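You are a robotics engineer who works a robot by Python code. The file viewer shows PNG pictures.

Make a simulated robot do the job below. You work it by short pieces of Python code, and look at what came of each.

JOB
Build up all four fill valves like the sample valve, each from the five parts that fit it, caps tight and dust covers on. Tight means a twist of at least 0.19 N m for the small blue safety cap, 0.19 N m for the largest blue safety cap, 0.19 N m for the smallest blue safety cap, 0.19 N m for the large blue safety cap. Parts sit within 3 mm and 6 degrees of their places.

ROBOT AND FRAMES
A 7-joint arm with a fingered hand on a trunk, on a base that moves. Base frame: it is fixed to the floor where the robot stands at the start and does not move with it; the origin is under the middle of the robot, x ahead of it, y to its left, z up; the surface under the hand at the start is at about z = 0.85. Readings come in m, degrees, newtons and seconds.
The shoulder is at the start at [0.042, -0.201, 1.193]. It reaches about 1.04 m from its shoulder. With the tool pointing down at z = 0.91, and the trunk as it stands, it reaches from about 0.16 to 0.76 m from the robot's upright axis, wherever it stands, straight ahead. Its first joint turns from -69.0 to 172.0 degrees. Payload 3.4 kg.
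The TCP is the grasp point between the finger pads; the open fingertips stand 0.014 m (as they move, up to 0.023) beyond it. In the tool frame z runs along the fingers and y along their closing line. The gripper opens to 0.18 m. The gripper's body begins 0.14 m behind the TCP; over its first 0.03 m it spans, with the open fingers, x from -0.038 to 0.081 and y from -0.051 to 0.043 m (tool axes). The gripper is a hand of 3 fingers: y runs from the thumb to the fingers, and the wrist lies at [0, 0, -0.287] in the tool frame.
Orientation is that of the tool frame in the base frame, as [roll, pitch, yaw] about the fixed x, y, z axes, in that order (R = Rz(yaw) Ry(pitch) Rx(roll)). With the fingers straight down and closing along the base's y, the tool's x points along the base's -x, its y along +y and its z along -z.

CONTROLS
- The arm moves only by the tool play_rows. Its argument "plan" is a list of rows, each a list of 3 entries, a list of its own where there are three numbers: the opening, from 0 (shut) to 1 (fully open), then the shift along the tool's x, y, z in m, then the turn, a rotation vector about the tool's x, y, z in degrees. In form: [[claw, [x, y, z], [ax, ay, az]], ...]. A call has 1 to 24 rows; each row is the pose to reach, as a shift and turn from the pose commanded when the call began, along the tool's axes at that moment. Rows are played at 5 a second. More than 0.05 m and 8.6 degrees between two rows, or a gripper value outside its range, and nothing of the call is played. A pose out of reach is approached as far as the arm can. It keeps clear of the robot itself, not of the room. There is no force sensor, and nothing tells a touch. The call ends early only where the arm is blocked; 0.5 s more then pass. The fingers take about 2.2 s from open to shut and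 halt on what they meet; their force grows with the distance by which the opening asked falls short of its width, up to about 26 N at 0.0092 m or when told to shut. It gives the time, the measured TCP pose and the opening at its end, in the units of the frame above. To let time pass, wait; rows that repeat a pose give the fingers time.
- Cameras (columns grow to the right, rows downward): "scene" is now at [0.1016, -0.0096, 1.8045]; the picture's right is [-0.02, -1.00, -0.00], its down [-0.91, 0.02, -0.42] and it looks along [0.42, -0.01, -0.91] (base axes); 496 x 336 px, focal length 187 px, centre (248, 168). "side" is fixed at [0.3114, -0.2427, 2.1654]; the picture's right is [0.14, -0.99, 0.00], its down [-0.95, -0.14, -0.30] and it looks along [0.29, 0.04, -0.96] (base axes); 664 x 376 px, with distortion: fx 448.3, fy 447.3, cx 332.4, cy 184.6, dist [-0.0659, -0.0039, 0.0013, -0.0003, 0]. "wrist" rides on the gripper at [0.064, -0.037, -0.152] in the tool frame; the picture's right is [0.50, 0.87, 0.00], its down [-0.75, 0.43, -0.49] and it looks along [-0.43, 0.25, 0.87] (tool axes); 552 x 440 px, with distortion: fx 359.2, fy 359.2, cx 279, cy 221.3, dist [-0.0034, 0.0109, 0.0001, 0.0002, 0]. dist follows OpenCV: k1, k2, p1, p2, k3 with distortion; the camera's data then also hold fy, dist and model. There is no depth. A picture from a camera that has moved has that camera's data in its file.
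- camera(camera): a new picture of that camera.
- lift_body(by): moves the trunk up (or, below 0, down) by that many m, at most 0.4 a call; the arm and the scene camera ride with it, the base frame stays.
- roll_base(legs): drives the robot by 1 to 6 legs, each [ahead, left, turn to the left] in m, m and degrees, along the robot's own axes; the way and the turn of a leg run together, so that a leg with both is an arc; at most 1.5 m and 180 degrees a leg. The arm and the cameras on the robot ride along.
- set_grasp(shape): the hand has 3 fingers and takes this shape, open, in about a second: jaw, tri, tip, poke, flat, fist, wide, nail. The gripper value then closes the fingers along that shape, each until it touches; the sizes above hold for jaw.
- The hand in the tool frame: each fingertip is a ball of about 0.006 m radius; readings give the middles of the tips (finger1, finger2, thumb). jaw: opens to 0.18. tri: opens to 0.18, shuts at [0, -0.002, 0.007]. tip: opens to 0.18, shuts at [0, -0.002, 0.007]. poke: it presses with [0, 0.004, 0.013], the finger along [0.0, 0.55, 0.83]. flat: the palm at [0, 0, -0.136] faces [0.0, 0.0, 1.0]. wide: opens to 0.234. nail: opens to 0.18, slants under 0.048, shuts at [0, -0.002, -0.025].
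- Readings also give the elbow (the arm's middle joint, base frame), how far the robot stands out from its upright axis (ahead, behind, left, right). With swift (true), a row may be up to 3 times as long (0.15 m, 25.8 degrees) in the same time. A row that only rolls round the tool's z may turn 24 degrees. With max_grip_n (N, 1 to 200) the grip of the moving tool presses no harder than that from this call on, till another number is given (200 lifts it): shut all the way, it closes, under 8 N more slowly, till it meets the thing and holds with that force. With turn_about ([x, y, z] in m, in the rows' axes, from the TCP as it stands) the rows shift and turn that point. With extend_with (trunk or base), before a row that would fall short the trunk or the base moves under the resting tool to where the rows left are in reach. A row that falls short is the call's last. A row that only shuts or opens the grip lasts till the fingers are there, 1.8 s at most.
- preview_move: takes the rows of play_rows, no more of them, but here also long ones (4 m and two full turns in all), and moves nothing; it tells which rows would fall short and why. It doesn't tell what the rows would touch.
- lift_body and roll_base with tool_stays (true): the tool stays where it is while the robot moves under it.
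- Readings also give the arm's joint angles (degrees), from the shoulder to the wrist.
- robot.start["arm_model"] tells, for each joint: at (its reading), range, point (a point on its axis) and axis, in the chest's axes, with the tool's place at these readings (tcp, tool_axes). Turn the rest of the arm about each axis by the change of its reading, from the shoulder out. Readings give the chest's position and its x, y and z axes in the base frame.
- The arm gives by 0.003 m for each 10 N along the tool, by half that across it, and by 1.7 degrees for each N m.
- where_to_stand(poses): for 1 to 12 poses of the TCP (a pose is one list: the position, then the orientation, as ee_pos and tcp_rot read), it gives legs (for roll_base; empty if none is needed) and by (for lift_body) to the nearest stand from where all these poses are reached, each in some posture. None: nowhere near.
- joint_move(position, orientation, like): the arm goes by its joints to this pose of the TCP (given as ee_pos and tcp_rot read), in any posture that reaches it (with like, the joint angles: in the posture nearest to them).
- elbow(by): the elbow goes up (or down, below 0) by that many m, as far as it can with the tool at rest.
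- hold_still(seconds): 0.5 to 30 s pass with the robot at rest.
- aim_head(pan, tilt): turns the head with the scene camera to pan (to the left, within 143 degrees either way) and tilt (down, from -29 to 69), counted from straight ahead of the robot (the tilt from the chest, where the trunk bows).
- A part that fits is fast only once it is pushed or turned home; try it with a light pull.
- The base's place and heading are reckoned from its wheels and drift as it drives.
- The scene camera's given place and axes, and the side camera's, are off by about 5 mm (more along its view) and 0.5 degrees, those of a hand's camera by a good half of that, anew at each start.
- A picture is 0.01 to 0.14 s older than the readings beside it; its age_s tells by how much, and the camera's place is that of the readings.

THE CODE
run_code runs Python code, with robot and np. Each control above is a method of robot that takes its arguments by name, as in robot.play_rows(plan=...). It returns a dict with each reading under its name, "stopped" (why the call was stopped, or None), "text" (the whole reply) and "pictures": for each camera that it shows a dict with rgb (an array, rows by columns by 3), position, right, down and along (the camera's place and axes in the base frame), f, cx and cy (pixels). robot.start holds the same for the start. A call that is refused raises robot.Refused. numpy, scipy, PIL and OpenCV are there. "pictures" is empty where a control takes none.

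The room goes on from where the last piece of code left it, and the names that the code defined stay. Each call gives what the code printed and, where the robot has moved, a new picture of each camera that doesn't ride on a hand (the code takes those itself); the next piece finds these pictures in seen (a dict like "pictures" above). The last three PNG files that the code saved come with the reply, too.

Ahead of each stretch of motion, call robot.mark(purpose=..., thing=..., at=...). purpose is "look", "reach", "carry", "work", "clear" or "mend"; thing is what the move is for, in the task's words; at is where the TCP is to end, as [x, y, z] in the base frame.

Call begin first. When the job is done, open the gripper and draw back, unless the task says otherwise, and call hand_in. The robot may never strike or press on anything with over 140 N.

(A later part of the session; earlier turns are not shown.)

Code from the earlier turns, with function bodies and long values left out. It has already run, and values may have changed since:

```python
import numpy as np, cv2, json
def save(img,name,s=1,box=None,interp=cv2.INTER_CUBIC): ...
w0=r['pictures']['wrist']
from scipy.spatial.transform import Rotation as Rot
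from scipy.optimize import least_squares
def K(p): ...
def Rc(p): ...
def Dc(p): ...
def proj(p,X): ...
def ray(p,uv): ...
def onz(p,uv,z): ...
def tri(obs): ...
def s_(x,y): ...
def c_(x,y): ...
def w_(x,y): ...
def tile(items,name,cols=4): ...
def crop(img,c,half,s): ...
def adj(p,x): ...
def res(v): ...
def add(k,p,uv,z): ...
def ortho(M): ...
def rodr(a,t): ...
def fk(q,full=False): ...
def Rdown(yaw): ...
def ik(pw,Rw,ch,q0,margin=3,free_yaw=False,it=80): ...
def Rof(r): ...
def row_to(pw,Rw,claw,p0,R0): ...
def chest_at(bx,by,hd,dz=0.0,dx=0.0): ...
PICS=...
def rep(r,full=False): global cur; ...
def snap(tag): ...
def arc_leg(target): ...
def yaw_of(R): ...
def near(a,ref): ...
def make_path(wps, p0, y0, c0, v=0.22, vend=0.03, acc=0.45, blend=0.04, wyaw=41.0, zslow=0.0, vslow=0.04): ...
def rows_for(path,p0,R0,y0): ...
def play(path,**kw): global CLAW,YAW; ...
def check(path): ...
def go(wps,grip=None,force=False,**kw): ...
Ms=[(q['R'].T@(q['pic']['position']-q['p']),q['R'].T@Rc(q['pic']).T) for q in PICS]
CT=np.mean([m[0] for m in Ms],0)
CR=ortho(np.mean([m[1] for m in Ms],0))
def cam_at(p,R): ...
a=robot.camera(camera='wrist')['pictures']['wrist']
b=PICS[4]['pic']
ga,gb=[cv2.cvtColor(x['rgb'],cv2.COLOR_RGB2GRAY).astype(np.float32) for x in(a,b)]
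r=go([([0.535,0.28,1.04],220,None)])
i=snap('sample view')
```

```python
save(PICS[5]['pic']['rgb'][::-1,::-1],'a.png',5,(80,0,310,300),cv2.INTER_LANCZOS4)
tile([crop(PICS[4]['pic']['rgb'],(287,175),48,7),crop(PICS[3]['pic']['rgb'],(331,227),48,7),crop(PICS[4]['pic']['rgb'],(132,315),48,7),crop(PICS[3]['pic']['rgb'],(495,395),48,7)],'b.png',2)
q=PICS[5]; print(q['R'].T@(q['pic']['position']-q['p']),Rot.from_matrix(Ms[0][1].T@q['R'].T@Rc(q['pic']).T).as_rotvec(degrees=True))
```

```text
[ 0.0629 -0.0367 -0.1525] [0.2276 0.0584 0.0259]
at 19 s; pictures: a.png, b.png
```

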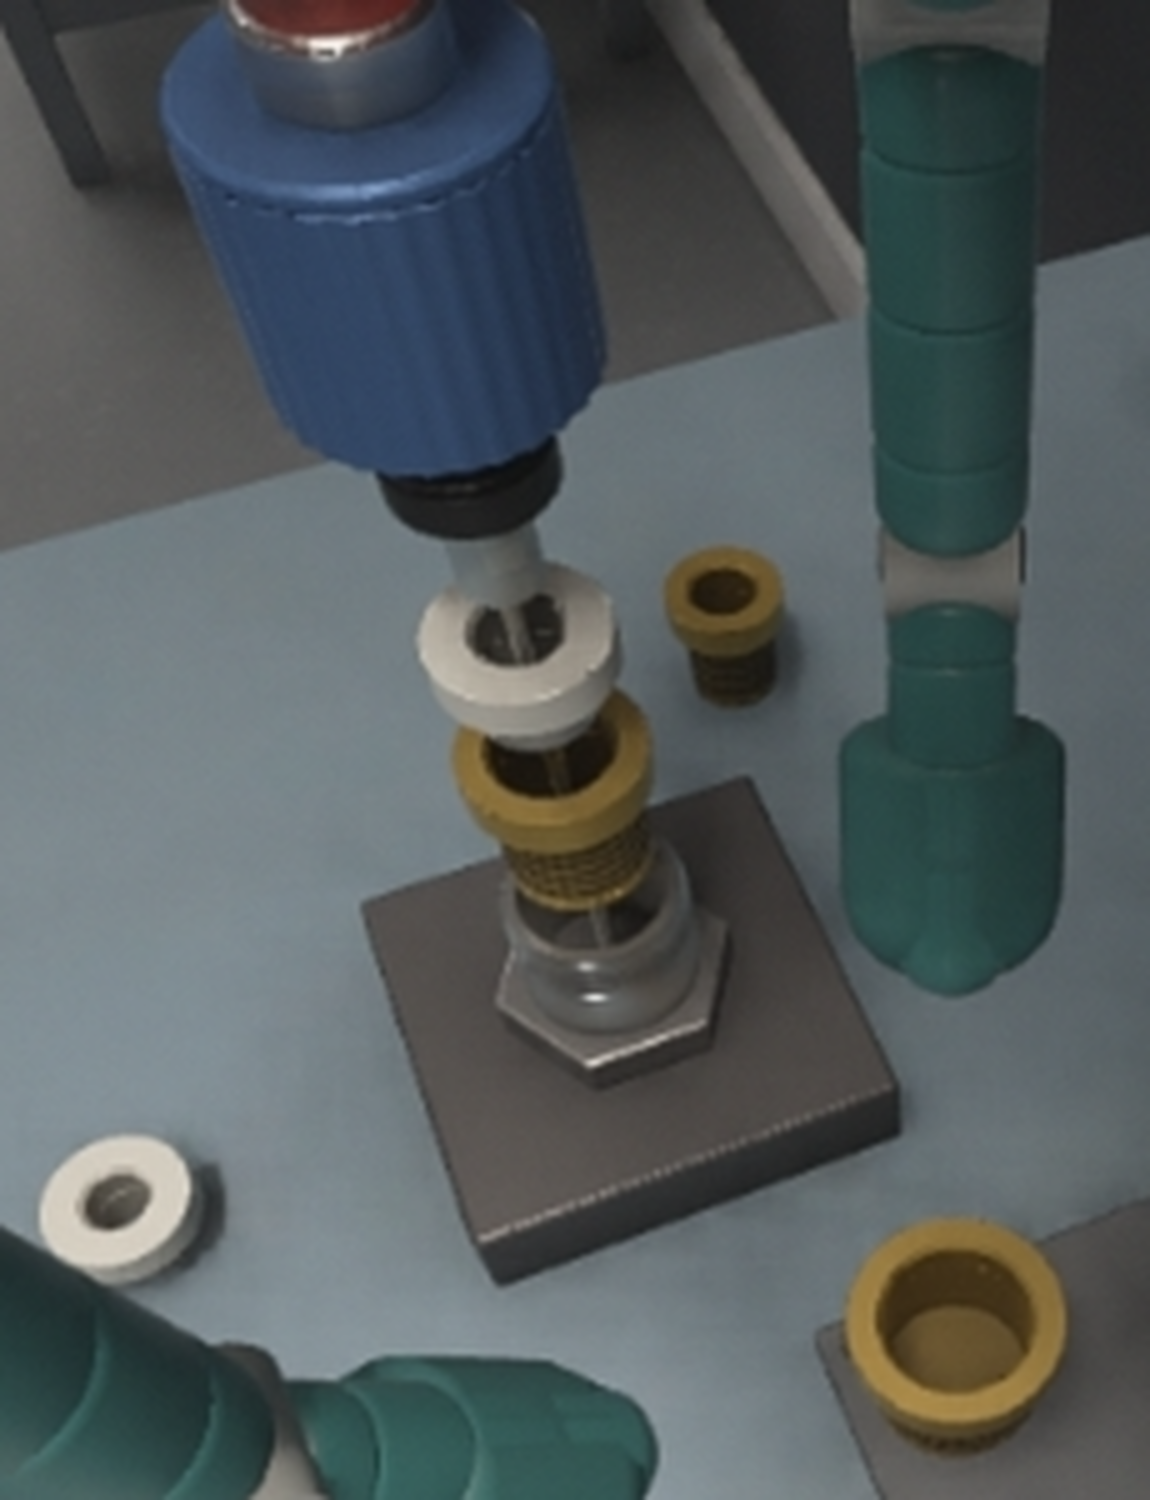

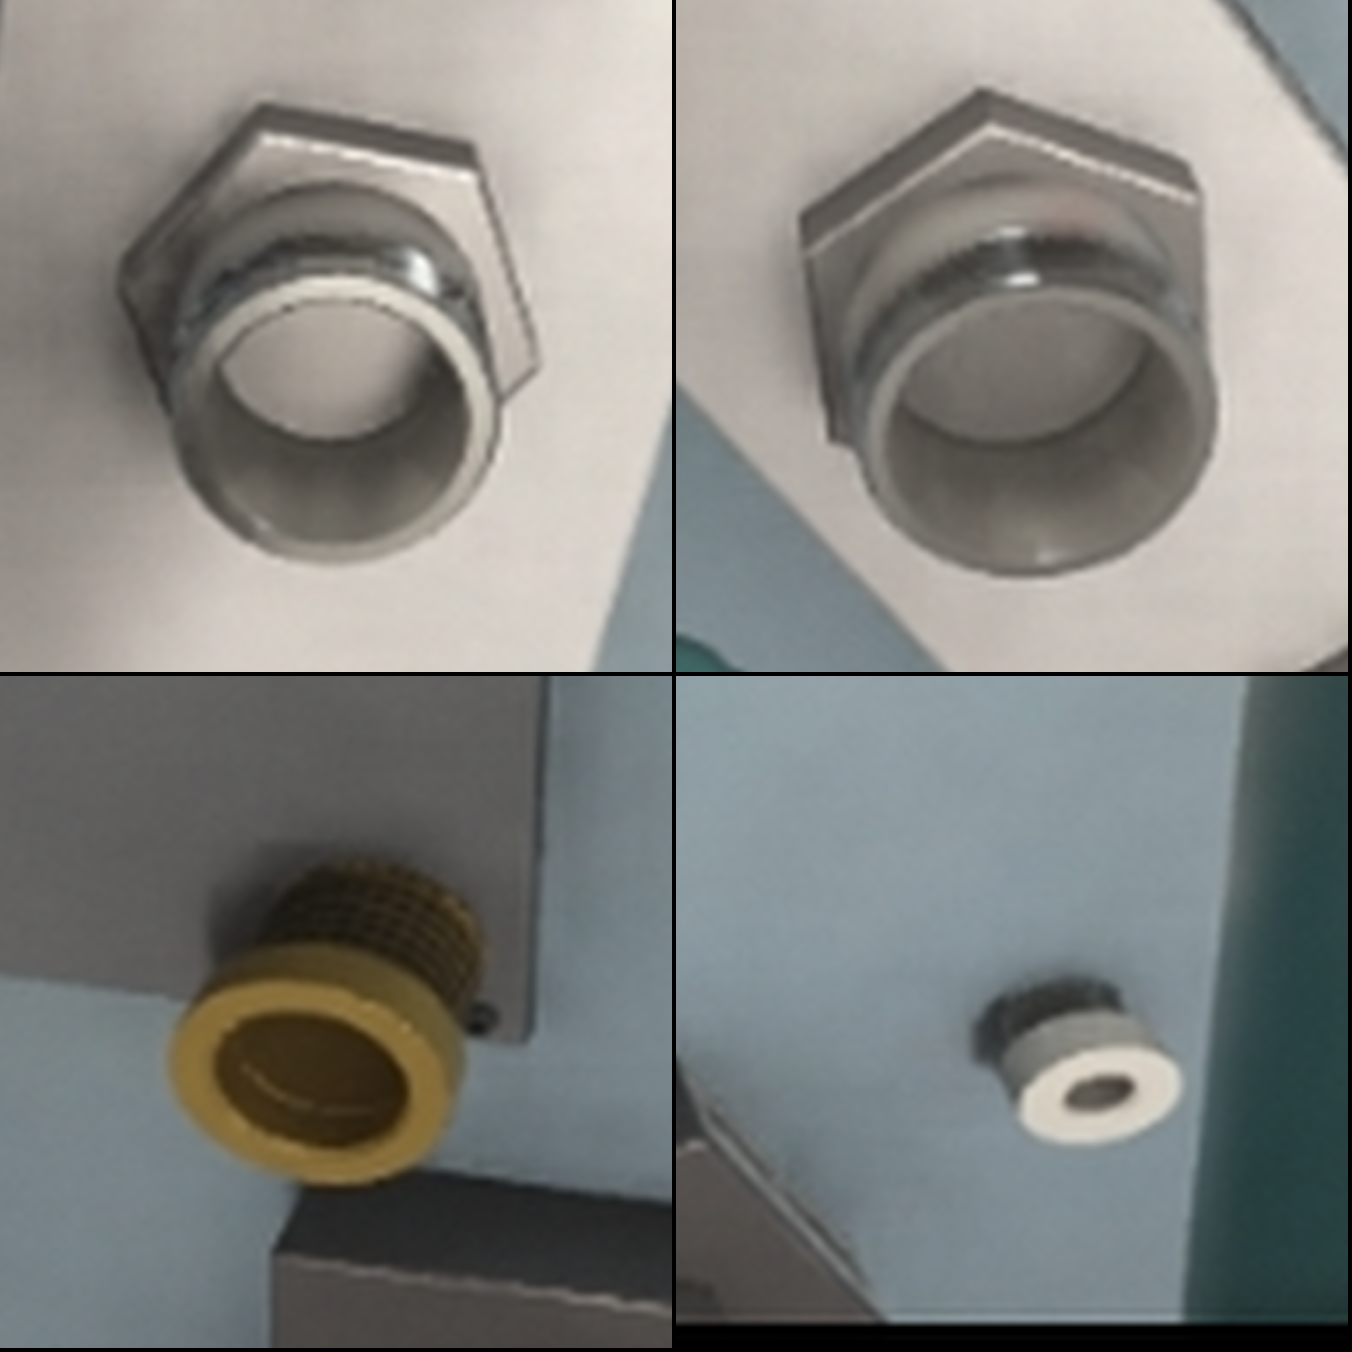

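```python
from scipy.ndimage import map_coordinates, gaussian_filter
def fproj(c,X):
    Xc=(np.atleast_2d(X)-c['position'])@np.array([c['right'],c['down'],c['along']]).T
    x=Xc[:,0]/Xc[:,2];y=Xc[:,1]/Xc[:,2];k1,k2,p1,p2,k3=Dc(c);r2=x*x+y*y;f=1+k1*r2+k2*r2*r2
    return np.c_[c['f']*(x*f+2*p1*x*y+p2*(r2+2*x*x))+c['cx'],c.get('fy',c['f'])*(y*f+p1*(r2+2*y*y)+2*p2*x*y)+c['cy']]
def circ(C,a): return np.c_[C[0]+C[3]*np.cos(a),C[1]+C[3]*np.sin(a),np.full(len(a),C[2])]
def cn(c,C,a):
    u=fproj(c,circ(C,a)); t=fproj(c,circ(C,a+1e-3))-u; t/=np.linalg.norm(t,axis=1,keepdims=True)
    n=np.c_[t[:,1],-t[:,0]]; s=np.sign(((u-fproj(c,np.array(C[:3])))*n).sum(1)); return u,n*s[:,None]
def fingermask(img):
    f=img.astype(float); m=(f[...,1]>1.35*f[...,0]+4)&(f[...,1]>0.93*f[...,2])
    return cv2.dilate(cv2.morphologyEx(m.astype(np.uint8),cv2.MORPH_OPEN,np.ones((3,3))),np.ones((5,5)))>0
def prep(q):
    if 'f32' not in q:
        im=q['pic']['rgb'].astype(np.float32); q['f32']=np.dstack([gaussian_filter(im[...,k],0.5) for k in range(3)]); q['mask']=fingermask(q['pic']['rgb'])
    return q['f32'],q['mask']
def edges(q,c,C,mode='any',w=2.5,arc=None,n=72,thr=3):
    im,mask=prep(q); a=np.linspace(0,2*np.pi,n,endpoint=False)
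    if arc is not None:   # (centre, half width) in degrees, 0 = the side facing the camera
        az=np.arctan2(c['position'][1]-C[1],c['position'][0]-C[0]); a=az+np.radians(np.linspace(arc[0]-arc[1],arc[0]+arc[1],max(8,int(n*arc[1]/180))))
    u,nn=cn(c,C,a); s=np.arange(-w-1.5,w+1.51,0.25); X=u[:,None]+s[None,:,None]*nn[:,None]
    v=np.dstack([map_coordinates(im[...,k],[X[...,1],X[...,0]],order=1,mode='nearest') for k in range(3)])
    d=(v[:,8:-4]-v[:,4:-8]); ss=s[6:-6]
    if mode=='any': g=np.linalg.norm(d,axis=2)/1.73
    elif mode=='out+': g=d.mean(2)
    elif mode=='out-': g=-d.mean(2)
    elif mode=='ridge': L=v.mean(2); g=L[:,6:-6]-0.5*(L[:,:-12]+L[:,12:])
    else: g=d@np.array(mode,float)
    k=np.argmax(g*np.exp(-0.5*(ss/(1.2*w))**2),1); ok=(k>0)&(k<len(ss)-1); k=np.clip(k,1,len(ss)-2); I=np.arange(len(a))
    for _ in range(2):
        k=np.clip(k+(g[I,k+1]>g[I,k]).astype(int)-(g[I,k-1]>g[I,k]).astype(int),1,len(ss)-2)
    g0,g1,g2=g[I,k-1],g[I,k],g[I,k+1]; off=ss[k]+0.25*np.clip(0.5*(g0-g2)/np.minimum(g0-2*g1+g2,-1e-6),-1,1)
    e=u+off[:,None]*nn; H,W=mask.shape
    ok&=(g1>thr)&(e[:,0]>2)&(e[:,0]<W-3)&(e[:,1]>2)&(e[:,1]<H-3)
    ok&=~mask[np.clip(e[:,1].round().astype(int),0,H-1),np.clip(e[:,0].round().astype(int),0,W-1)]
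    return a[ok],e[ok],nn[ok]
def eres(c,C,E):
    a,e,nn=E; return ((fproj(c,circ(C,a))-e)*nn).sum(1)
def fit1(q,c,C,mode='any',arc=None,ws=(3,2,1.25,1.0),free_r=True):
    C=np.array(C,float)
    for w in ws:
        E=edges(q,c,C,mode,w,arc)
        if len(E[0])<6: return C,E,9
        f=lambda x:eres(c,[C[0]+x[0],C[1]+x[1],C[2],C[3]+x[2]*free_r],E)
        x=least_squares(lambda x:np.r_[f(x*1e-3),x*0.05],np.zeros(3),loss='cauchy',f_scale=0.35).x*1e-3
        C=C+[x[0],x[1],0,x[2]*free_r]
    return C,E,np.median(abs(eres(c,C,E)))
def draw(q,c,Cs,centre=None,half=40,s=6,Es=()):
    if centre is None: centre=fproj(c,np.array(Cs[0][:3]))[0]
    im=crop(q['pic']['rgb'],centre,half,s).copy(); cols=[(255,0,255),(0,255,0),(0,255,255),(255,255,0),(255,128,0),(255,255,255)]
    for j,C in enumerate(Cs):
        u=(fproj(c,circ(C,np.linspace(0,2*np.pi,48,endpoint=False)))-np.array(centre)+half)*s
        for x in u: cv2.circle(im,tuple(int(round(t)) for t in x),1,cols[j%6],-1)
    for E in Es:
        for x in (E[1]-np.array(centre)+half)*s: cv2.circle(im,tuple(int(round(t)) for t in x),1,(255,0,0),-1)
    return im
F={ # name: (z, r, mode, {pic:(x,y) in the 2x picture})
'n1':(0.857,0.0172,'ridge',{2:(878,589),3:(497,617),4:(228,127)}),
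'n2':(0.857,0.0145,'ridge',{2:(990,635),3:(608,711),5:(377,38)}),
'n3':(0.857,0.0145,'ridge',{2:(819,656),3:(409,673)}),
'n4':(0.857,0.014,'ridge',{2:(926,696),5:(232,114)}),
'n5':(0.857,0.020,'ridge',{2:(765,715),3:(327,724)}),
'n6':(0.857,0.0145,'ridge',{2:(869,750),3:(438,801),5:(100,183)}),
'n7':(0.857,0.016,'ridge',{2:(654,677),3:(197,632)}),
'n8':(0.857,0.0072,'ridge',{2:(626,489),3:(211,366)}),
'n9':(0.857,0.0108,'ridge',{2:(578,566),3:(121,448)}),
'bushC_o':(0.88,0.0195,[-.7,-.5,.3],{3:(762,847),4:(259,646),5:(560,349)}),
'bushC_i':(0.88,0.0135,'out+',{3:(762,847),4:(259,646),5:(560,349)}),
'bushD_o':(0.88,0.0135,[-.7,-.5,.3],{4:(225,851),5:(654,642)}),
'ringD_o':(0.866,0.015,'out-',{3:(1015,813),4:(504,771),5:(897,398)}),
'bushB_o':(0.88,0.0155,[-.7,-.5,.3],{2:(738,850),3:(245,872)}),
'b3_o':(0.91,0.0205,'any',{2:(1011,441),3:(669,478),4:(645,65)}),
'b2_o':(0.91,0.0145,'any',{2:(858,369),3:(511,297)}),
'b1_o':(0.91,0.0185,'any',{2:(683,286),3:(295,42)}),
'b4_o':(0.91,0.0165,'any',{3:(790,618),4:(574,373)}),
}
OBS={}; ims=[]
for k,(z,r_,mode,ob) in F.items():
    for i,uv in ob.items():
        q=PICS[i]; c=q['pic']; X=onz(c,w_(*uv),z)
        C,E,m=fit1(q,c,[*X,r_],mode,ws=(2,1.5,1.25,1)); OBS[k,i]=(C,E)
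        print(k,i,C,len(E[0]),round(m,2)); im=draw(q,c,[C],half=max(15,1.25*abs(fproj(c,circ(C,np.arange(8)*.785))-fproj(c,C[:3])).max()),s=8); ims.append(cv2.resize(im,(200,200),interpolation=cv2.INTER_AREA))
tile(ims,'a.png',7)
```

```text
n1 2 [0.5905 0.1048 0.857  0.0165] 72 0.13
n1 3 [0.5928 0.0985 0.857  0.0166] 53 0.1
n1 4 [0.5934 0.0929 0.857  0.0168] 66 0.3
n2 2 [0.5813 0.1991 0.857  0.0162] 54 0.3
n2 3 [0.5854 0.1937 0.857  0.018 ] 41 0.18
n2 5 [0.5808 0.1898 0.857  0.0125] 62 0.15
n3 2 [0.6623 0.1095 0.857  0.0145] 72 0.12
n3 3 [0.6649 0.103  0.857  0.0145] 72 0.13
n4 2 [0.6559 0.2106 0.857  0.013 ] 72 0.09
n4 5 [0.6523 0.1942 0.857  0.0131] 72 0.2
n5 2 [0.7339 0.1139 0.857  0.0199] 72 0.13
n5 3 [0.7367 0.1075 0.857  0.0198] 72 0.1
n6 2 [0.7277 0.2149 0.857  0.0135] 72 0.09
n6 3 [0.7306 0.2086 0.857  0.0136] 72 0.1
n6 5 [0.7241 0.199  0.857  0.0138] 72 0.19
n7 2 [0.74   0.0132 0.857  0.0157] 72 0.13
n7 3 [0.7432 0.0067 0.857  0.0158] 72 0.17
n8 2 [ 0.603  -0.0965  0.857   0.0066] 72 0.1
n8 3 [ 0.6058 -0.1033  0.857   0.0067] 72 0.23
n9 2 [ 0.6746 -0.0919  0.857   0.0102] 72 0.07
n9 3 [ 0.6778 -0.0986  0.857   0.0104] 72 0.17
bushC_o 3 [0.5587 0.3485 0.88   0.0201] 72 0.28
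bushC_o 4 [0.5598 0.3436 0.88   0.0201] 68 0.27
bushC_o 5 [0.5543 0.3356 0.88   0.0204] 72 0.16
bushC_i 3 [0.5594 0.3484 0.88   0.014 ] 72 0.13
bushC_i 4 [0.5601 0.3437 0.88   0.0143] 72 0.17
bushC_i 5 [0.554  0.3352 0.88   0.0146] 72 0.2
bushD_o 4 [0.57   0.5319 0.88   0.0125] 62 0.23
bushD_o 5 [0.5651 0.5278 0.88   0.0129] 69 0.23
ringD_o 3 [0.4081 0.4309 0.866  0.0148] 72 0.14
ringD_o 4 [0.4094 0.4279 0.866  0.0149] 72 0.15
ringD_o 5 [0.4051 0.4228 0.866  0.0149] 72 0.16
bushB_o 2 [0.8579 0.1715 0.88   0.0149] 67 0.18
bushB_o 3 [0.8598 0.1671 0.88   0.0151] 33 0.17
b3_o 2 [0.4508 0.0473 0.91   0.0207] 65 0.15
b3_o 3 [0.4529 0.0405 0.91   0.0209] 69 0.17
b3_o 4 [0.452  0.0315 0.91   0.0204] 42 0.35
b2_o 2 [ 0.4575 -0.0541  0.91    0.0145] 70 0.19
b2_o 3 [ 0.4595 -0.0617  0.91    0.0145] 71 0.19
b1_o 2 [ 0.4633 -0.1566  0.91    0.0174] 66 0.28
b1_o 3 [ 0.4652 -0.1655  0.91    0.0182] 35 0.32
b4_o 3 [0.4467 0.1376 0.91   0.0159] 59 0.35
b4_o 4 [0.4454 0.1366 0.91   0.0169] 67 0.17
at 19 s; pictures: a.png
```

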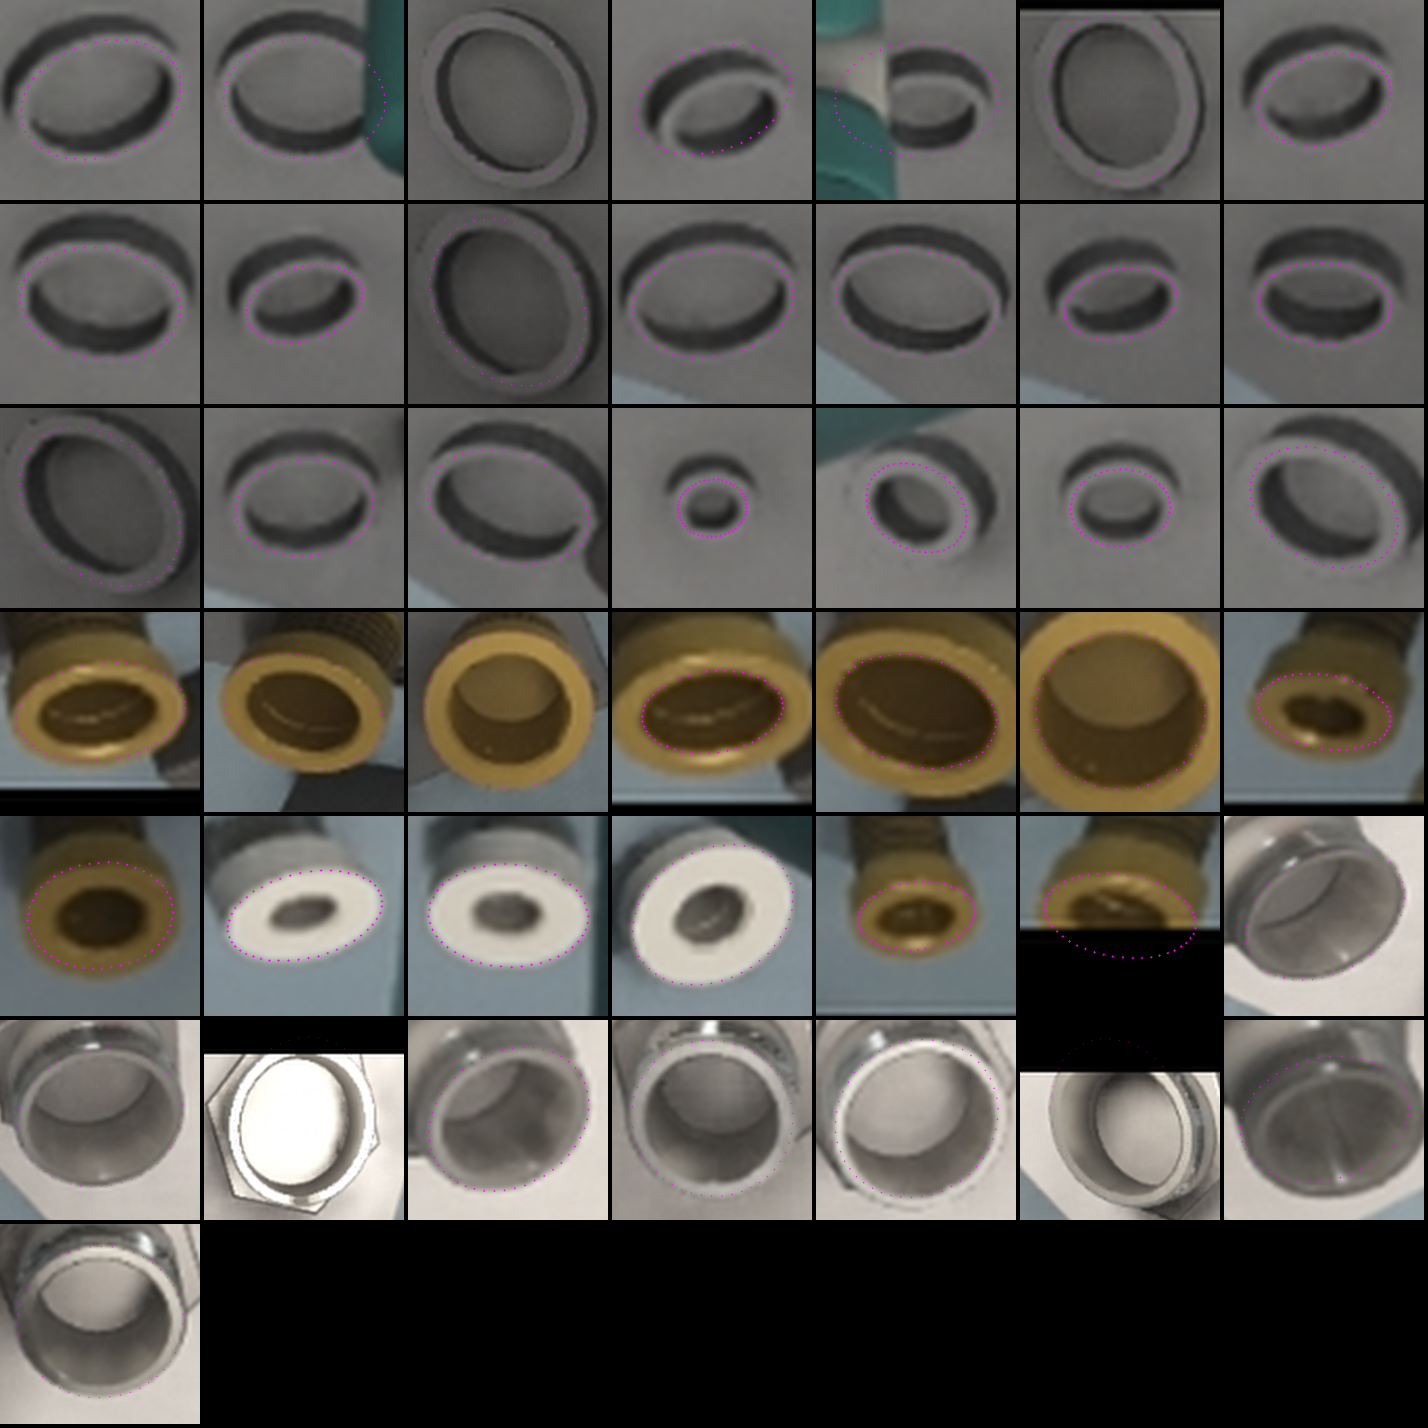

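```python
def mkcam(q,he,d=np.zeros(6),src='cam'):
    # he: mount correction in the tool frame (3 shift, 3 turn); d: pose correction in the base frame about the TCP
    if src=='cam':
        R=Rc(q['pic']).T@CR0.T; p=q['pic']['position']-R@CT0
    else: R=q['R']; p=q['p']
    R=Rot.from_rotvec(d[3:]).as_matrix()@R; p=p+d[:3]
    c={k:v for k,v in q['pic'].items() if k!='rgb'}
    c['position']=p+R@(CT0+he[:3]); c['right'],c['down'],c['along']=(R@Rot.from_rotvec(he[3:6]).as_matrix()@CR0).T
    if len(he)>6: c['f']=c['f']*(1+he[6]); c['fy']=c['fy']*(1+he[6])
    return c
Ms=[(q['R'].T@(q['pic']['position']-q['p']),q['R'].T@Rc(q['pic']).T) for q in PICS]
CT0=np.mean([m[0] for m in Ms[1:]],0); CR0=ortho(np.mean([m[1] for m in Ms[1:]],0)); print(CT0)
for bad in [('n2',2),('n2',3),('n2',5),('b3_o',4),('b1_o',2),('b1_o',3),('b4_o',3),('b4_o',4),('bushB_o',2),('bushB_o',3),('bushD_o',4),('bushD_o',5)]: OBS.pop(bad,None)
def runBA(OBS,sp=0.0005,sr=0.0015,src='cam',verbose=True,she=(.002,.002,.003,.004,.004,.004),extra=None):
    ks=sorted({k for k,i in OBS}); ps=sorted({i for k,i in OBS})
    C0_=np.array([np.mean([OBS[k,i][0] for (kk,i) in OBS if kk==k],0) for k in ks])
    ns=[j for j,k in enumerate(ks) if k[0]=='n']; nh=len(she)
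    def res(v):
        he=v[:nh]; D=v[nh:nh+6*len(ps)].reshape(-1,6); C=v[nh+6*len(ps):].reshape(-1,4)
        cams={i:mkcam(PICS[i],he,D[j],src) for j,i in enumerate(ps)}
        r=[he/np.array(she),(D/np.array([sp]*3+[sr]*3)).ravel(),(C[ns,2]-C[ns,2].mean())/0.0005]
        for (k,i),(_,E) in OBS.items():
            e=eres(cams[i],C[ks.index(k)],E); e=np.sign(e)*np.sqrt(2*0.4**2*(np.sqrt(1+(e/0.4)**2)-1))
            r.append(e/0.25*np.sqrt(6/len(e)))
        if extra: r.append(extra(he))
        return np.concatenate(r)
    o=least_squares(res,np.r_[np.zeros(nh+6*len(ps)),C0_.ravel()],x_scale=1e-3)
    v=o.x; he=v[:nh]; D=v[nh:nh+6*len(ps)].reshape(-1,6); C=v[nh+6*len(ps):].reshape(-1,4)
    sd=np.sqrt(np.diag(np.linalg.inv(o.jac.T@o.jac)))
    if verbose:
        print('cost',round(o.cost,1),'he mm',np.round(he[:3]*1e3,2),'deg',np.round(np.degrees(he[3:6]),2),he[6:],'sd',np.round(sd[:3]*1e3,2),np.round(np.degrees(sd[3:6]),2))
        for i,d in zip(ps,D): print('  pic',i,np.round(d[:3]*1e3,2),np.round(np.degrees(d[3:]),2))
        if verbose>1:
            for k,c in zip(ks,C): print('  ',k,c)
    return he,dict(zip(ps,D)),dict(zip(ks,C))
for src in('cam','ee'):
    print(src); he,D,Cs=runBA(OBS,src=src,verbose=2 if src=='cam' else 1)
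print('loose'); he,D,Cs=runBA(OBS,sp=0.003,sr=0.005,verbose=2)
```

```text
[ 0.0635 -0.037  -0.1529]
cam
cost 112.4 he mm [-3.35  2.2   0.19] deg [ 0.12 -0.08 -0.15] [] sd [0.87 0.87 3.  ] [0.08 0.1  0.11]
  pic 2 [ 0.16 -0.29 -0.08] [-0.06 -0.   -0.02]
  pic 3 [-0.15  0.52 -0.21] [ 0.1   0.03 -0.03]
  pic 4 [-0.22  0.   -0.61] [-0.04  0.07  0.02]
  pic 5 [ 0.21 -0.22  0.89] [-0.08 -0.11  0.05]
   b2_o [ 0.459  -0.0604  0.9213  0.0139]
   b3_o [0.4524 0.0371 0.9213 0.02  ]
   bushC_i [0.5547 0.3346 0.891  0.0139]
   bushC_o [0.5547 0.3351 0.8908 0.0196]
   n1 [0.588  0.095  0.8677 0.0161]
   n3 [0.6579 0.0999 0.8673 0.014 ]
   n4 [0.6513 0.1983 0.867  0.0127]
   n5 [0.7276 0.1046 0.8673 0.0192]
   n6 [0.7216 0.2031 0.8668 0.0133]
   n7 [0.734  0.0071 0.8672 0.0152]
   n8 [ 0.6012 -0.0997  0.8672  0.0064]
   n9 [ 0.6709 -0.095   0.8672  0.01  ]
   ringD_o [0.4092 0.4209 0.8732 0.0145]
ee
cost 109.5 he mm [-3.09  1.92  0.09] deg [ 0.18 -0.21 -0.08] [] sd [0.87 0.86 3.  ] [0.08 0.1  0.11]
  pic 2 [ 0.14  0.08 -0.19] [ 0.04  0.06 -0.06]
  pic 3 [-0.11 -0.15  0.11] [-0.01 -0.07 -0.03]
  pic 4 [-0.32  0.1  -0.25] [0.01 0.07 0.07]
  pic 5 [ 0.29 -0.02  0.34] [-0.07 -0.1   0.03]
loose
cost 100.6 he mm [-0.46  0.28  0.02] deg [ 0.08 -0.15 -0.  ] [] sd [1.78 1.78 3.  ] [0.16 0.16 0.21]
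  pic 2 [ 0.42 -0.63 -0.28] [-0.03 -0.05 -0.19]
  pic 3 [ 0.13  0.91 -0.06] [ 0.16 -0.   -0.13]
  pic 4 [-1.28  0.12 -1.29] [0.13 0.05 0.12]
  pic 5 [ 0.75 -0.39  1.63] [-0.28 -0.19  0.2 ]
   b2_o [ 0.4577 -0.063   0.9224  0.0139]
   b3_o [0.4516 0.0344 0.9223 0.0199]
   bushC_i [0.5547 0.3303 0.8931 0.0138]
   bushC_o [0.5547 0.3309 0.8929 0.0196]
   n1 [0.5877 0.0922 0.8685 0.0161]
   n3 [0.6575 0.0966 0.8684 0.014 ]
   n4 [0.6514 0.1946 0.8684 0.0127]
   n5 [0.7273 0.1011 0.8684 0.0193]
   n6 [0.7217 0.1993 0.8681 0.0133]
   n7 [0.733  0.0035 0.8683 0.0152]
   n8 [ 0.5996 -0.1027  0.8683  0.0064]
   n9 [ 0.6693 -0.0983  0.8683  0.01  ]
   ringD_o [0.4102 0.4155 0.8763 0.0144]
at 19 s; pictures: none, as the robot has not moved
```

```python
he,D,Cs=runBA(OBS,src='ee',verbose=0)
def toolcam(he):
    return mkcam(dict(R=np.eye(3),p=np.zeros(3),pic=w0),he,src='ee')
def ball_outline(c,X,r,n=48):
    d=np.array(X)-c['position'];L=np.linalg.norm(d);d/=L;u=np.cross(d,c['down']);u/=np.linalg.norm(u);v=np.cross(d,u)
    a=np.linspace(0,2*np.pi,n,endpoint=False); rr=r*np.sqrt(1-(r/L)**2)
    return fproj(c,X-d*r*r/L+rr*(np.cos(a)[:,None]*u+np.sin(a)[:,None]*v))
ims=[]; tc=toolcam(he)
for i in (2,3,5):
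    for t in PICS[i]['tips']:
        ce=fproj(tc,t)[0]; im=crop(PICS[i]['pic']['rgb'],ce,36,6).copy()
        for x in (ball_outline(tc,t,0.006)-ce+36)*6: cv2.circle(im,tuple(int(round(a)) for a in x),1,(255,0,255),-1)
        ims.append(im)
tile(ims,'a.png',3)
```

```text
at 19 s; pictures: a.png
```

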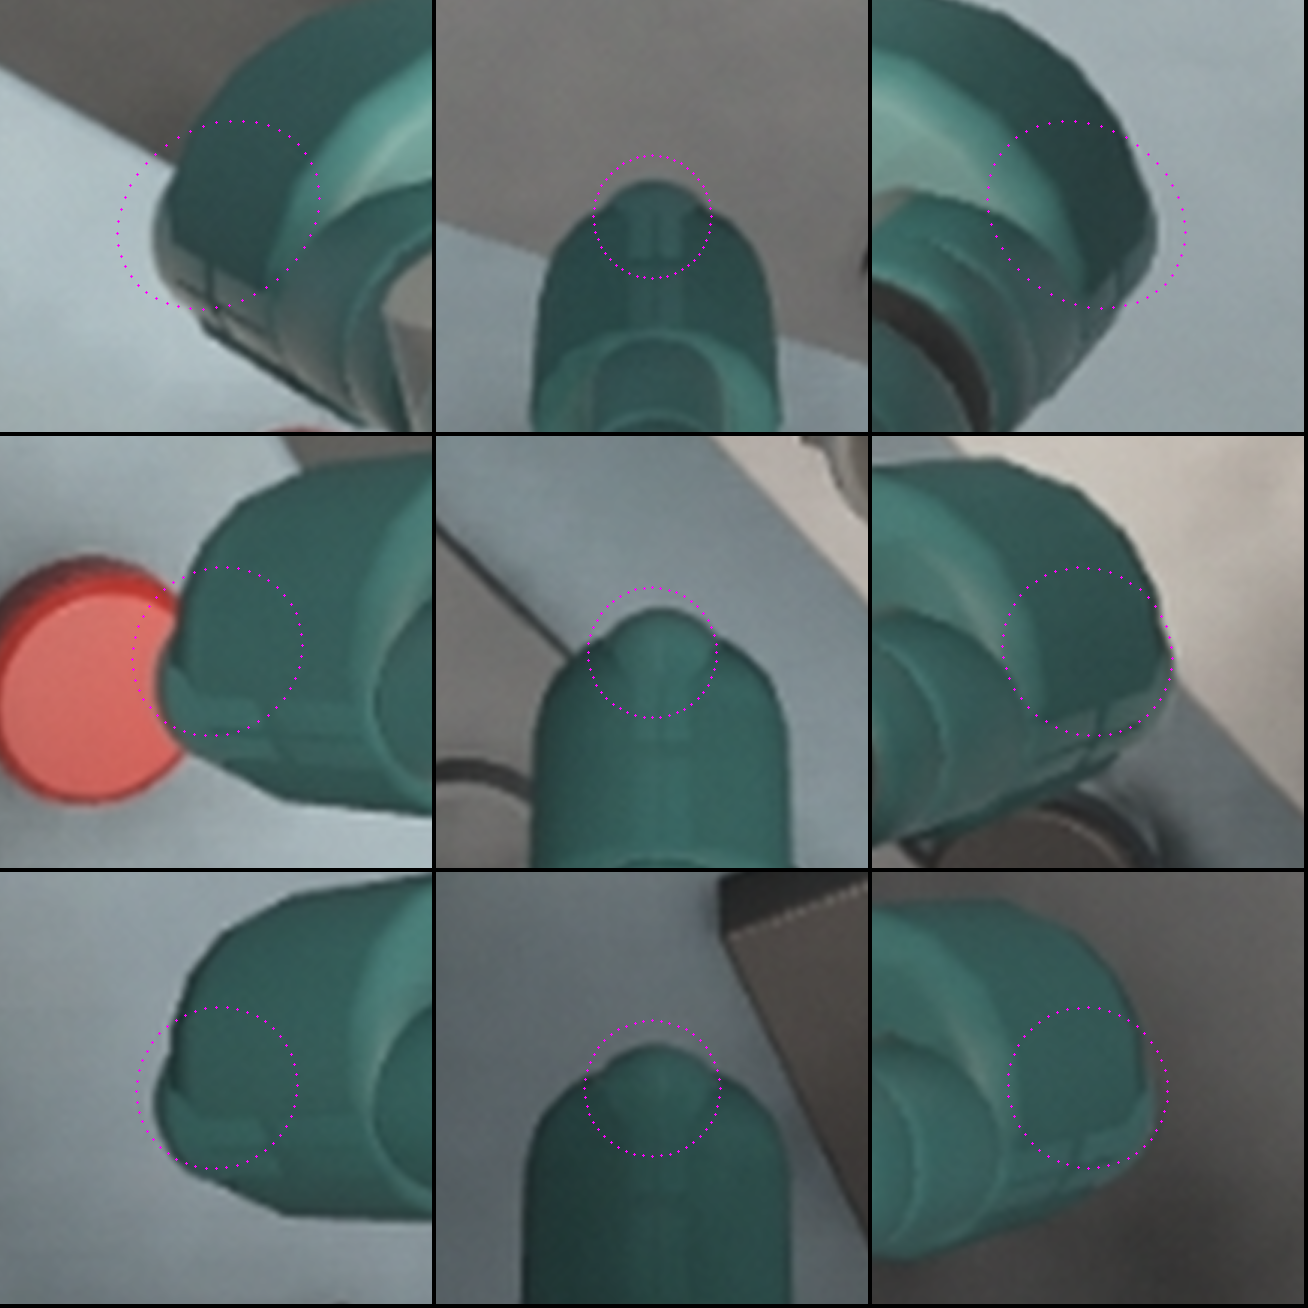

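```python
def sym_tips(t):
    t=np.array(t); r=np.linalg.norm(t[:,:2],axis=1).mean(); z=t[:,2].mean()
    return np.array([[r*np.cos(a),r*np.sin(a),z] for a in np.radians([30,150,270])])
def ball_edges(i,j,a0,a1,tc):
    q=PICS[i]; im,_=prep(q); t=sym_tips(q['tips'])[j]; ce=fproj(tc,t)[0]+[0,1.5]
    out=[]
    for a in np.radians(np.linspace(a0,a1,9)):
        s=np.arange(6,18,0.2); X=ce+s[:,None]*[np.cos(a),np.sin(a)]
        v=np.array([map_coordinates(im[...,k],[X[:,1],X[:,0]],order=3) for k in range(3)]).T
        g=np.linalg.norm(v[4:]-v[:-4],axis=1); k=np.argmax(g); out.append(X[2:-2][k])
    return t,np.array(out)
BE=[]
for i,j,a0,a1 in [(2,1,-125,-55),(3,1,-120,-50),(4,1,-125,-55),(5,1,-125,-55),(2,0,150,185),(3,0,135,175),(4,0,130,175),(5,0,130,175),(3,2,10,50),(4,2,10,50),(5,2,10,50),(2,2,0,25)]:
    BE.append((i,j)+ball_edges(i,j,a0,a1,tc))
def ball_res(he,rb):
    c=toolcam(he); out=[]
    for i,j,t,e in BE:
        d=ray(c,e); w=t-c['position']; out.append(np.linalg.norm(np.cross(d,w),axis=1)-rb)
    return out
for rb in (0.005,0.0055,0.006,0.0065):
    print('rb',rb)
    he,D,Cs=runBA(OBS,src='ee',verbose=1,extra=lambda h:np.concatenate(ball_res(h,rb))/0.0003/np.sqrt(5))
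    print([round(x.mean()*1e3,2) for x in ball_res(he,rb)],Cs['n1'],Cs['bushC_o'])
    if rb==0.0055: keep=he
ims=[]; tc=toolcam(keep)
for i,j,t,e in BE:
    ce=fproj(tc,t)[0]; im=crop(PICS[i]['pic']['rgb'],ce,22,8).copy()
    for x in (ball_outline(tc,t,0.0055)-ce+22)*8: cv2.circle(im,tuple(int(round(a)) for a in x),1,(255,0,255),-1)
    for x in (e-ce+22)*8: cv2.circle(im,tuple(int(round(a)) for a in x),2,(255,255,0),-1)
    ims.append(im)
tile(ims,'a.png',4)
```

```text
rb 0.005
cost 145.2 he mm [-2.56  1.31  1.34] deg [ 0.19 -0.27 -0.07] [] sd [0.3  0.27 0.25] [0.08 0.09 0.09]
  pic 2 [ 0.27  0.06 -0.17] [ 0.05  0.06 -0.09]
  pic 3 [-0.06 -0.09  0.09] [-0.01 -0.06 -0.04]
  pic 4 [-0.54  0.   -0.35] [-0.01  0.08  0.08]
  pic 5 [0.33 0.03 0.42] [-0.06 -0.1   0.04]
[np.float64(-0.28), np.float64(0.25), np.float64(0.45), np.float64(-0.04), np.float64(-0.51), np.float64(0.64), np.float64(0.14), np.float64(0.19), np.float64(0.26), np.float64(-0.03), np.float64(0.37), np.float64(-0.27)] [0.5892 0.0944 0.8662 0.0162] [0.5562 0.3348 0.8895 0.0197]
rb 0.0055
cost 138.6 he mm [-3.23  1.6   2.78] deg [ 0.19 -0.22 -0.09] [] sd [0.3  0.27 0.24] [0.08 0.09 0.09]
  pic 2 [ 0.21  0.12 -0.15] [ 0.05  0.06 -0.07]
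  pic 3 [-0.13 -0.14  0.11] [-0.   -0.07 -0.04]
  pic 4 [-0.33 -0.04 -0.29] [-0.    0.08  0.07]
  pic 5 [0.25 0.06 0.33] [-0.06 -0.1   0.03]
[np.float64(-0.15), np.float64(0.17), np.float64(0.23), np.float64(-0.26), np.float64(-0.29), np.float64(0.58), np.float64(-0.09), np.float64(-0.04), np.float64(0.2), np.float64(-0.27), np.float64(0.12), np.float64(-0.04)] [0.5894 0.0949 0.8645 0.0162] [0.5562 0.3353 0.8879 0.0197]
rb 0.006
cost 142.3 he mm [-3.87  1.88  4.21] deg [ 0.2  -0.18 -0.11] [] sd [0.3  0.27 0.24] [0.08 0.09 0.09]
  pic 2 [ 0.16  0.18 -0.13] [ 0.06  0.06 -0.05]
  pic 3 [-0.2  -0.19  0.12] [ 0.   -0.07 -0.03]
  pic 4 [-0.14 -0.08 -0.24] [0.   0.07 0.05]
  pic 5 [0.18 0.09 0.25] [-0.06 -0.09  0.03]
[np.float64(-0.0), np.float64(0.09), np.float64(0.02), np.float64(-0.47), np.float64(-0.07), np.float64(0.51), np.float64(-0.33), np.float64(-0.28), np.float64(0.12), np.float64(-0.52), np.float64(-0.13), np.float64(0.18)] [0.5895 0.0954 0.8629 0.0162] [0.5562 0.3359 0.8862 0.0197]
rb 0.0065
cost 156.3 he mm [-4.48  2.16  5.63] deg [ 0.2  -0.14 -0.14] [] sd [0.3  0.27 0.24] [0.08 0.09 0.09]
  pic 2 [ 0.11  0.24 -0.11] [ 0.06  0.05 -0.04]
  pic 3 [-0.26 -0.24  0.14] [ 0.01 -0.08 -0.03]
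  pic 4 [ 0.05 -0.13 -0.2 ] [0.01 0.07 0.04]
  pic 5 [0.1  0.12 0.17] [-0.06 -0.08  0.03]
[np.float64(0.14), np.float64(0.01), np.float64(-0.19), np.float64(-0.67), np.float64(0.16), np.float64(0.44), np.float64(-0.57), np.float64(-0.52), np.float64(0.04), np.float64(-0.78), np.float64(-0.39), np.float64(0.41)] [0.5896 0.0959 0.8613 0.0162] [0.5562 0.3364 0.8846 0.0197]
at 19 s; pictures: a.png
```

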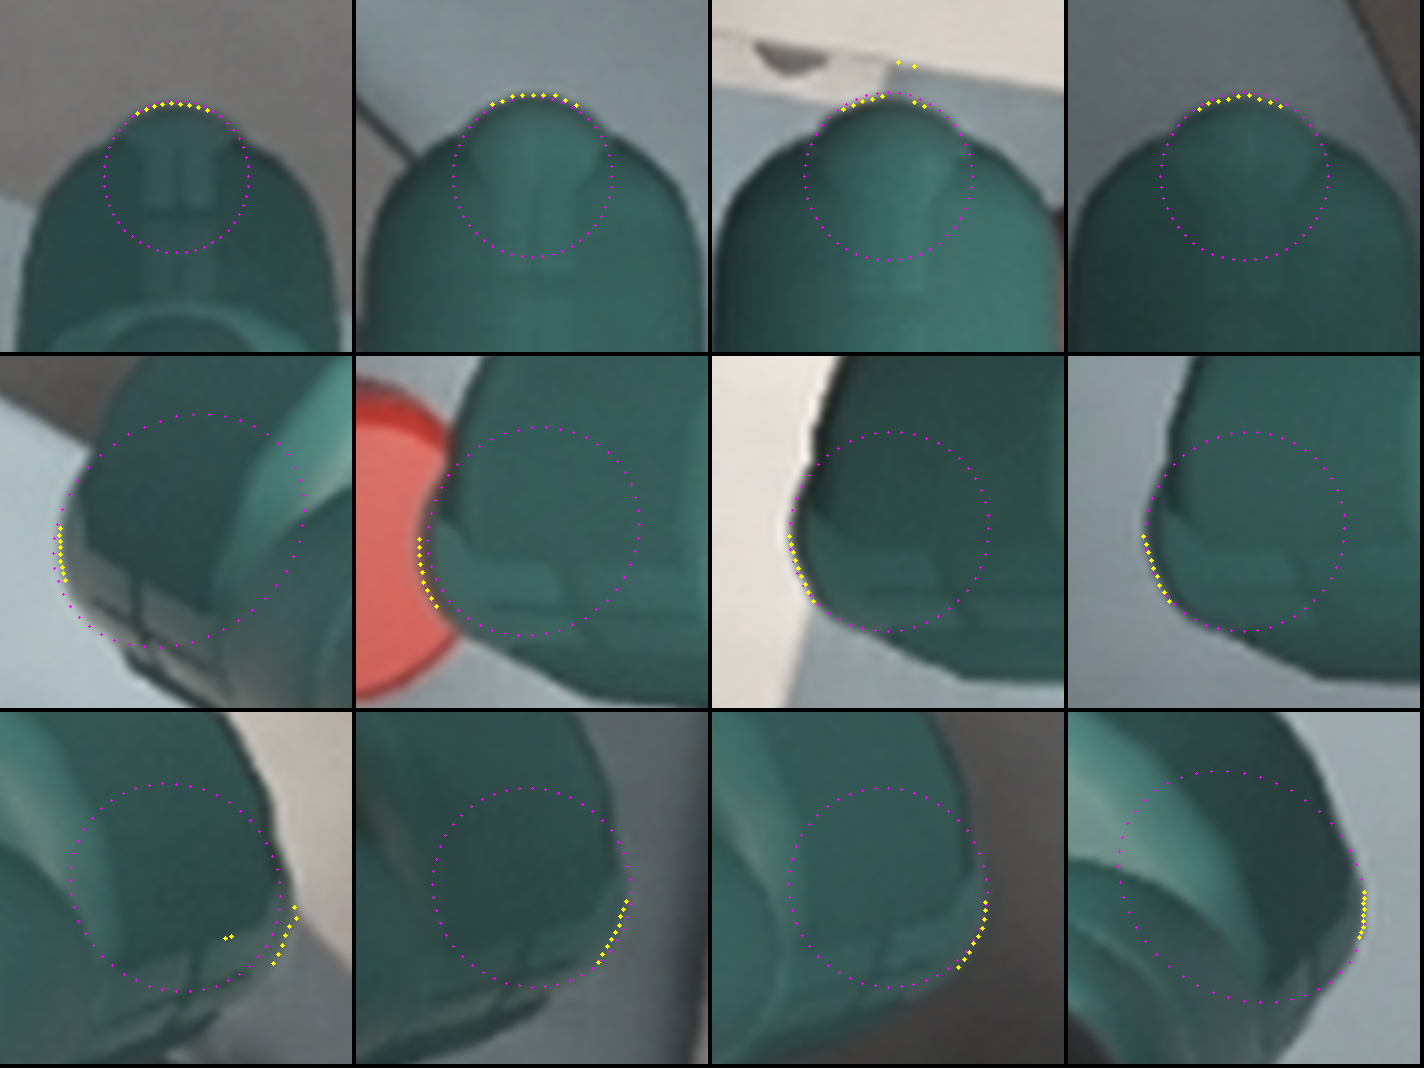

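```python
def tips_of(q):
    r=q['op']/2+0.006; return np.array([[r*np.cos(a),r*np.sin(a),0.0068] for a in np.radians([30,150,270])])
BE2=[]
for i,j,t,e in BE:
    t=tips_of(PICS[i])[j]; rr=np.linalg.norm(np.cross(ray(tc,e),t-tc['position']),axis=1); BE2.append((i,j,t,e[abs(rr-np.median(rr))<0.0005]))
BE=BE2
for rb in (0.0055,0.006):
    he,D,Cs=runBA(OBS,src='ee',verbose=1,extra=lambda h:np.concatenate(ball_res(h,rb))/0.0003/np.sqrt(5))
    print(rb,[round(float(x.mean()*1e3),2) for x in ball_res(he,rb)],Cs['n1'],Cs['bushC_o'],Cs['bushC_i'],Cs['b3_o'],Cs['b2_o'],Cs['ringD_o'])
HE,D,Cs=runBA(OBS,src='ee',verbose=2,extra=lambda h:np.concatenate(ball_res(h,0.0058))/0.0003/np.sqrt(5))
DP=dict(D)
def cam(i): return mkcam(PICS[i],HE,DP.get(i,np.zeros(6)),'ee')
print('sample base bottom',tri([(cam(4),w_(254,678)),(cam(5),w_(584,428))]),tri([(cam(4),w_(411,692)),(cam(5),w_(745,367)),(cam(3),w_(891,800))]))
print('mat corner',tri([(cam(4),w_(320,639)),(cam(5),w_(618,347)),(cam(3),w_(793,808))]))
print('block corner',tri([(cam(4),w_(452,452)),(cam(3),w_(765,678))]))
b=Cs['bushC_o']; v=Cs['b3_o']
M=[b,Cs['bushC_i'],[b[0],b[1],b[2]-0.008,b[3]],[b[0],b[1],b[2]-0.030,0.0155]]
V=[v,[v[0],v[1],v[2],0.0172],[v[0],v[1],v[2]-0.027,0.0172]]
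tile([draw(PICS[i],cam(i),M,half=h,s=480/2/h) for i,h in((3,26),(4,30),(5,30))]+[draw(PICS[i],cam(i),V,half=h,s=480/2/h) for i,h in((2,30),(3,40),(4,48))],'a.png',3)
```

```text
cost 118.2 he mm [-3.4   1.63  3.48] deg [ 0.19 -0.21 -0.09] [] sd [0.31 0.27 0.24] [0.08 0.09 0.09]
  pic 2 [ 0.19  0.14 -0.15] [ 0.05  0.06 -0.07]
  pic 3 [-0.15 -0.15  0.11] [-0.   -0.07 -0.03]
  pic 4 [-0.28 -0.06 -0.28] [-0.    0.08  0.06]
  pic 5 [0.24 0.07 0.33] [-0.06 -0.1   0.03]
0.0055 [0.03, -0.34, 0.21, 0.23, -0.03, -0.43, 0.21, 0.26, -0.34, -0.06, 0.33, 0.15] [0.5895 0.095  0.8638 0.0162] [0.5562 0.3355 0.8871 0.0197] [0.5562 0.3349 0.8873 0.0139] [0.4532 0.0366 0.9181 0.02  ] [ 0.4598 -0.0608  0.9179  0.0139] [0.4106 0.4217 0.8692 0.0145]
cost 120.8 he mm [-4.03  1.9   4.9 ] deg [ 0.19 -0.17 -0.12] [] sd [0.3  0.27 0.24] [0.08 0.09 0.09]
  pic 2 [ 0.14  0.2  -0.13] [ 0.06  0.06 -0.05]
  pic 3 [-0.22 -0.2   0.12] [ 0.   -0.07 -0.03]
  pic 4 [-0.08 -0.11 -0.23] [0.   0.07 0.05]
  pic 5 [0.16 0.1  0.25] [-0.06 -0.09  0.03]
0.006 [0.17, -0.43, -0.0, 0.02, 0.19, -0.5, -0.02, 0.03, -0.43, -0.32, 0.06, 0.37] [0.5896 0.0955 0.8622 0.0162] [0.5563 0.336  0.8855 0.0197] [0.5563 0.3354 0.8857 0.0139] [0.4534 0.0371 0.9165 0.02  ] [ 0.46   -0.0603  0.9163  0.014 ] [0.4106 0.4222 0.8675 0.0145]
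cost 118.6 he mm [-3.78  1.79  4.33] deg [ 0.19 -0.19 -0.11] [] sd [0.31 0.27 0.24] [0.08 0.09 0.09]
  pic 2 [ 0.16  0.18 -0.14] [ 0.05  0.06 -0.06]
  pic 3 [-0.19 -0.18  0.12] [-0.   -0.07 -0.03]
  pic 4 [-0.16 -0.09 -0.25] [-0.    0.07  0.06]
  pic 5 [0.19 0.09 0.28] [-0.06 -0.09  0.03]
   b2_o [ 0.4599 -0.0605  0.9169  0.0139]
   b3_o [0.4533 0.0369 0.9171 0.02  ]
   bushC_i [0.5563 0.3352 0.8863 0.0139]
   bushC_o [0.5563 0.3358 0.8861 0.0197]
   n1 [0.5895 0.0953 0.8628 0.0162]
   n3 [0.6598 0.1002 0.8625 0.0141]
   n4 [0.6531 0.1986 0.8622 0.0127]
   n5 [0.7298 0.1049 0.8624 0.0193]
   n6 [0.7236 0.2033 0.8621 0.0134]
   n7 [0.7363 0.0072 0.8623 0.0153]
   n8 [ 0.6028 -0.0999  0.8623  0.0065]
   n9 [ 0.6729 -0.0952  0.8622  0.01  ]
   ringD_o [0.4106 0.422  0.8682 0.0145]
sample base bottom (array([0.5644, 0.3906, 0.858 ]), [array([0.7, 0.2]), array([-0.8,  0.1])]) (array([0.476 , 0.3881, 0.851 ]), [array([0.1, 0.9]), array([-0.2, -0.2]), array([-0.4, -0.5])])
mat corner (array([0.5333, 0.355 , 0.8535]), [array([-0.6,  0. ]), array([ 0.1, -0.2]), array([ 0.4, -0.2])])
block corner (array([0.4836, 0.1991, 0.8809]), [array([-0., -0.]), array([0., 0.])])
at 19 s; pictures: a.png
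```

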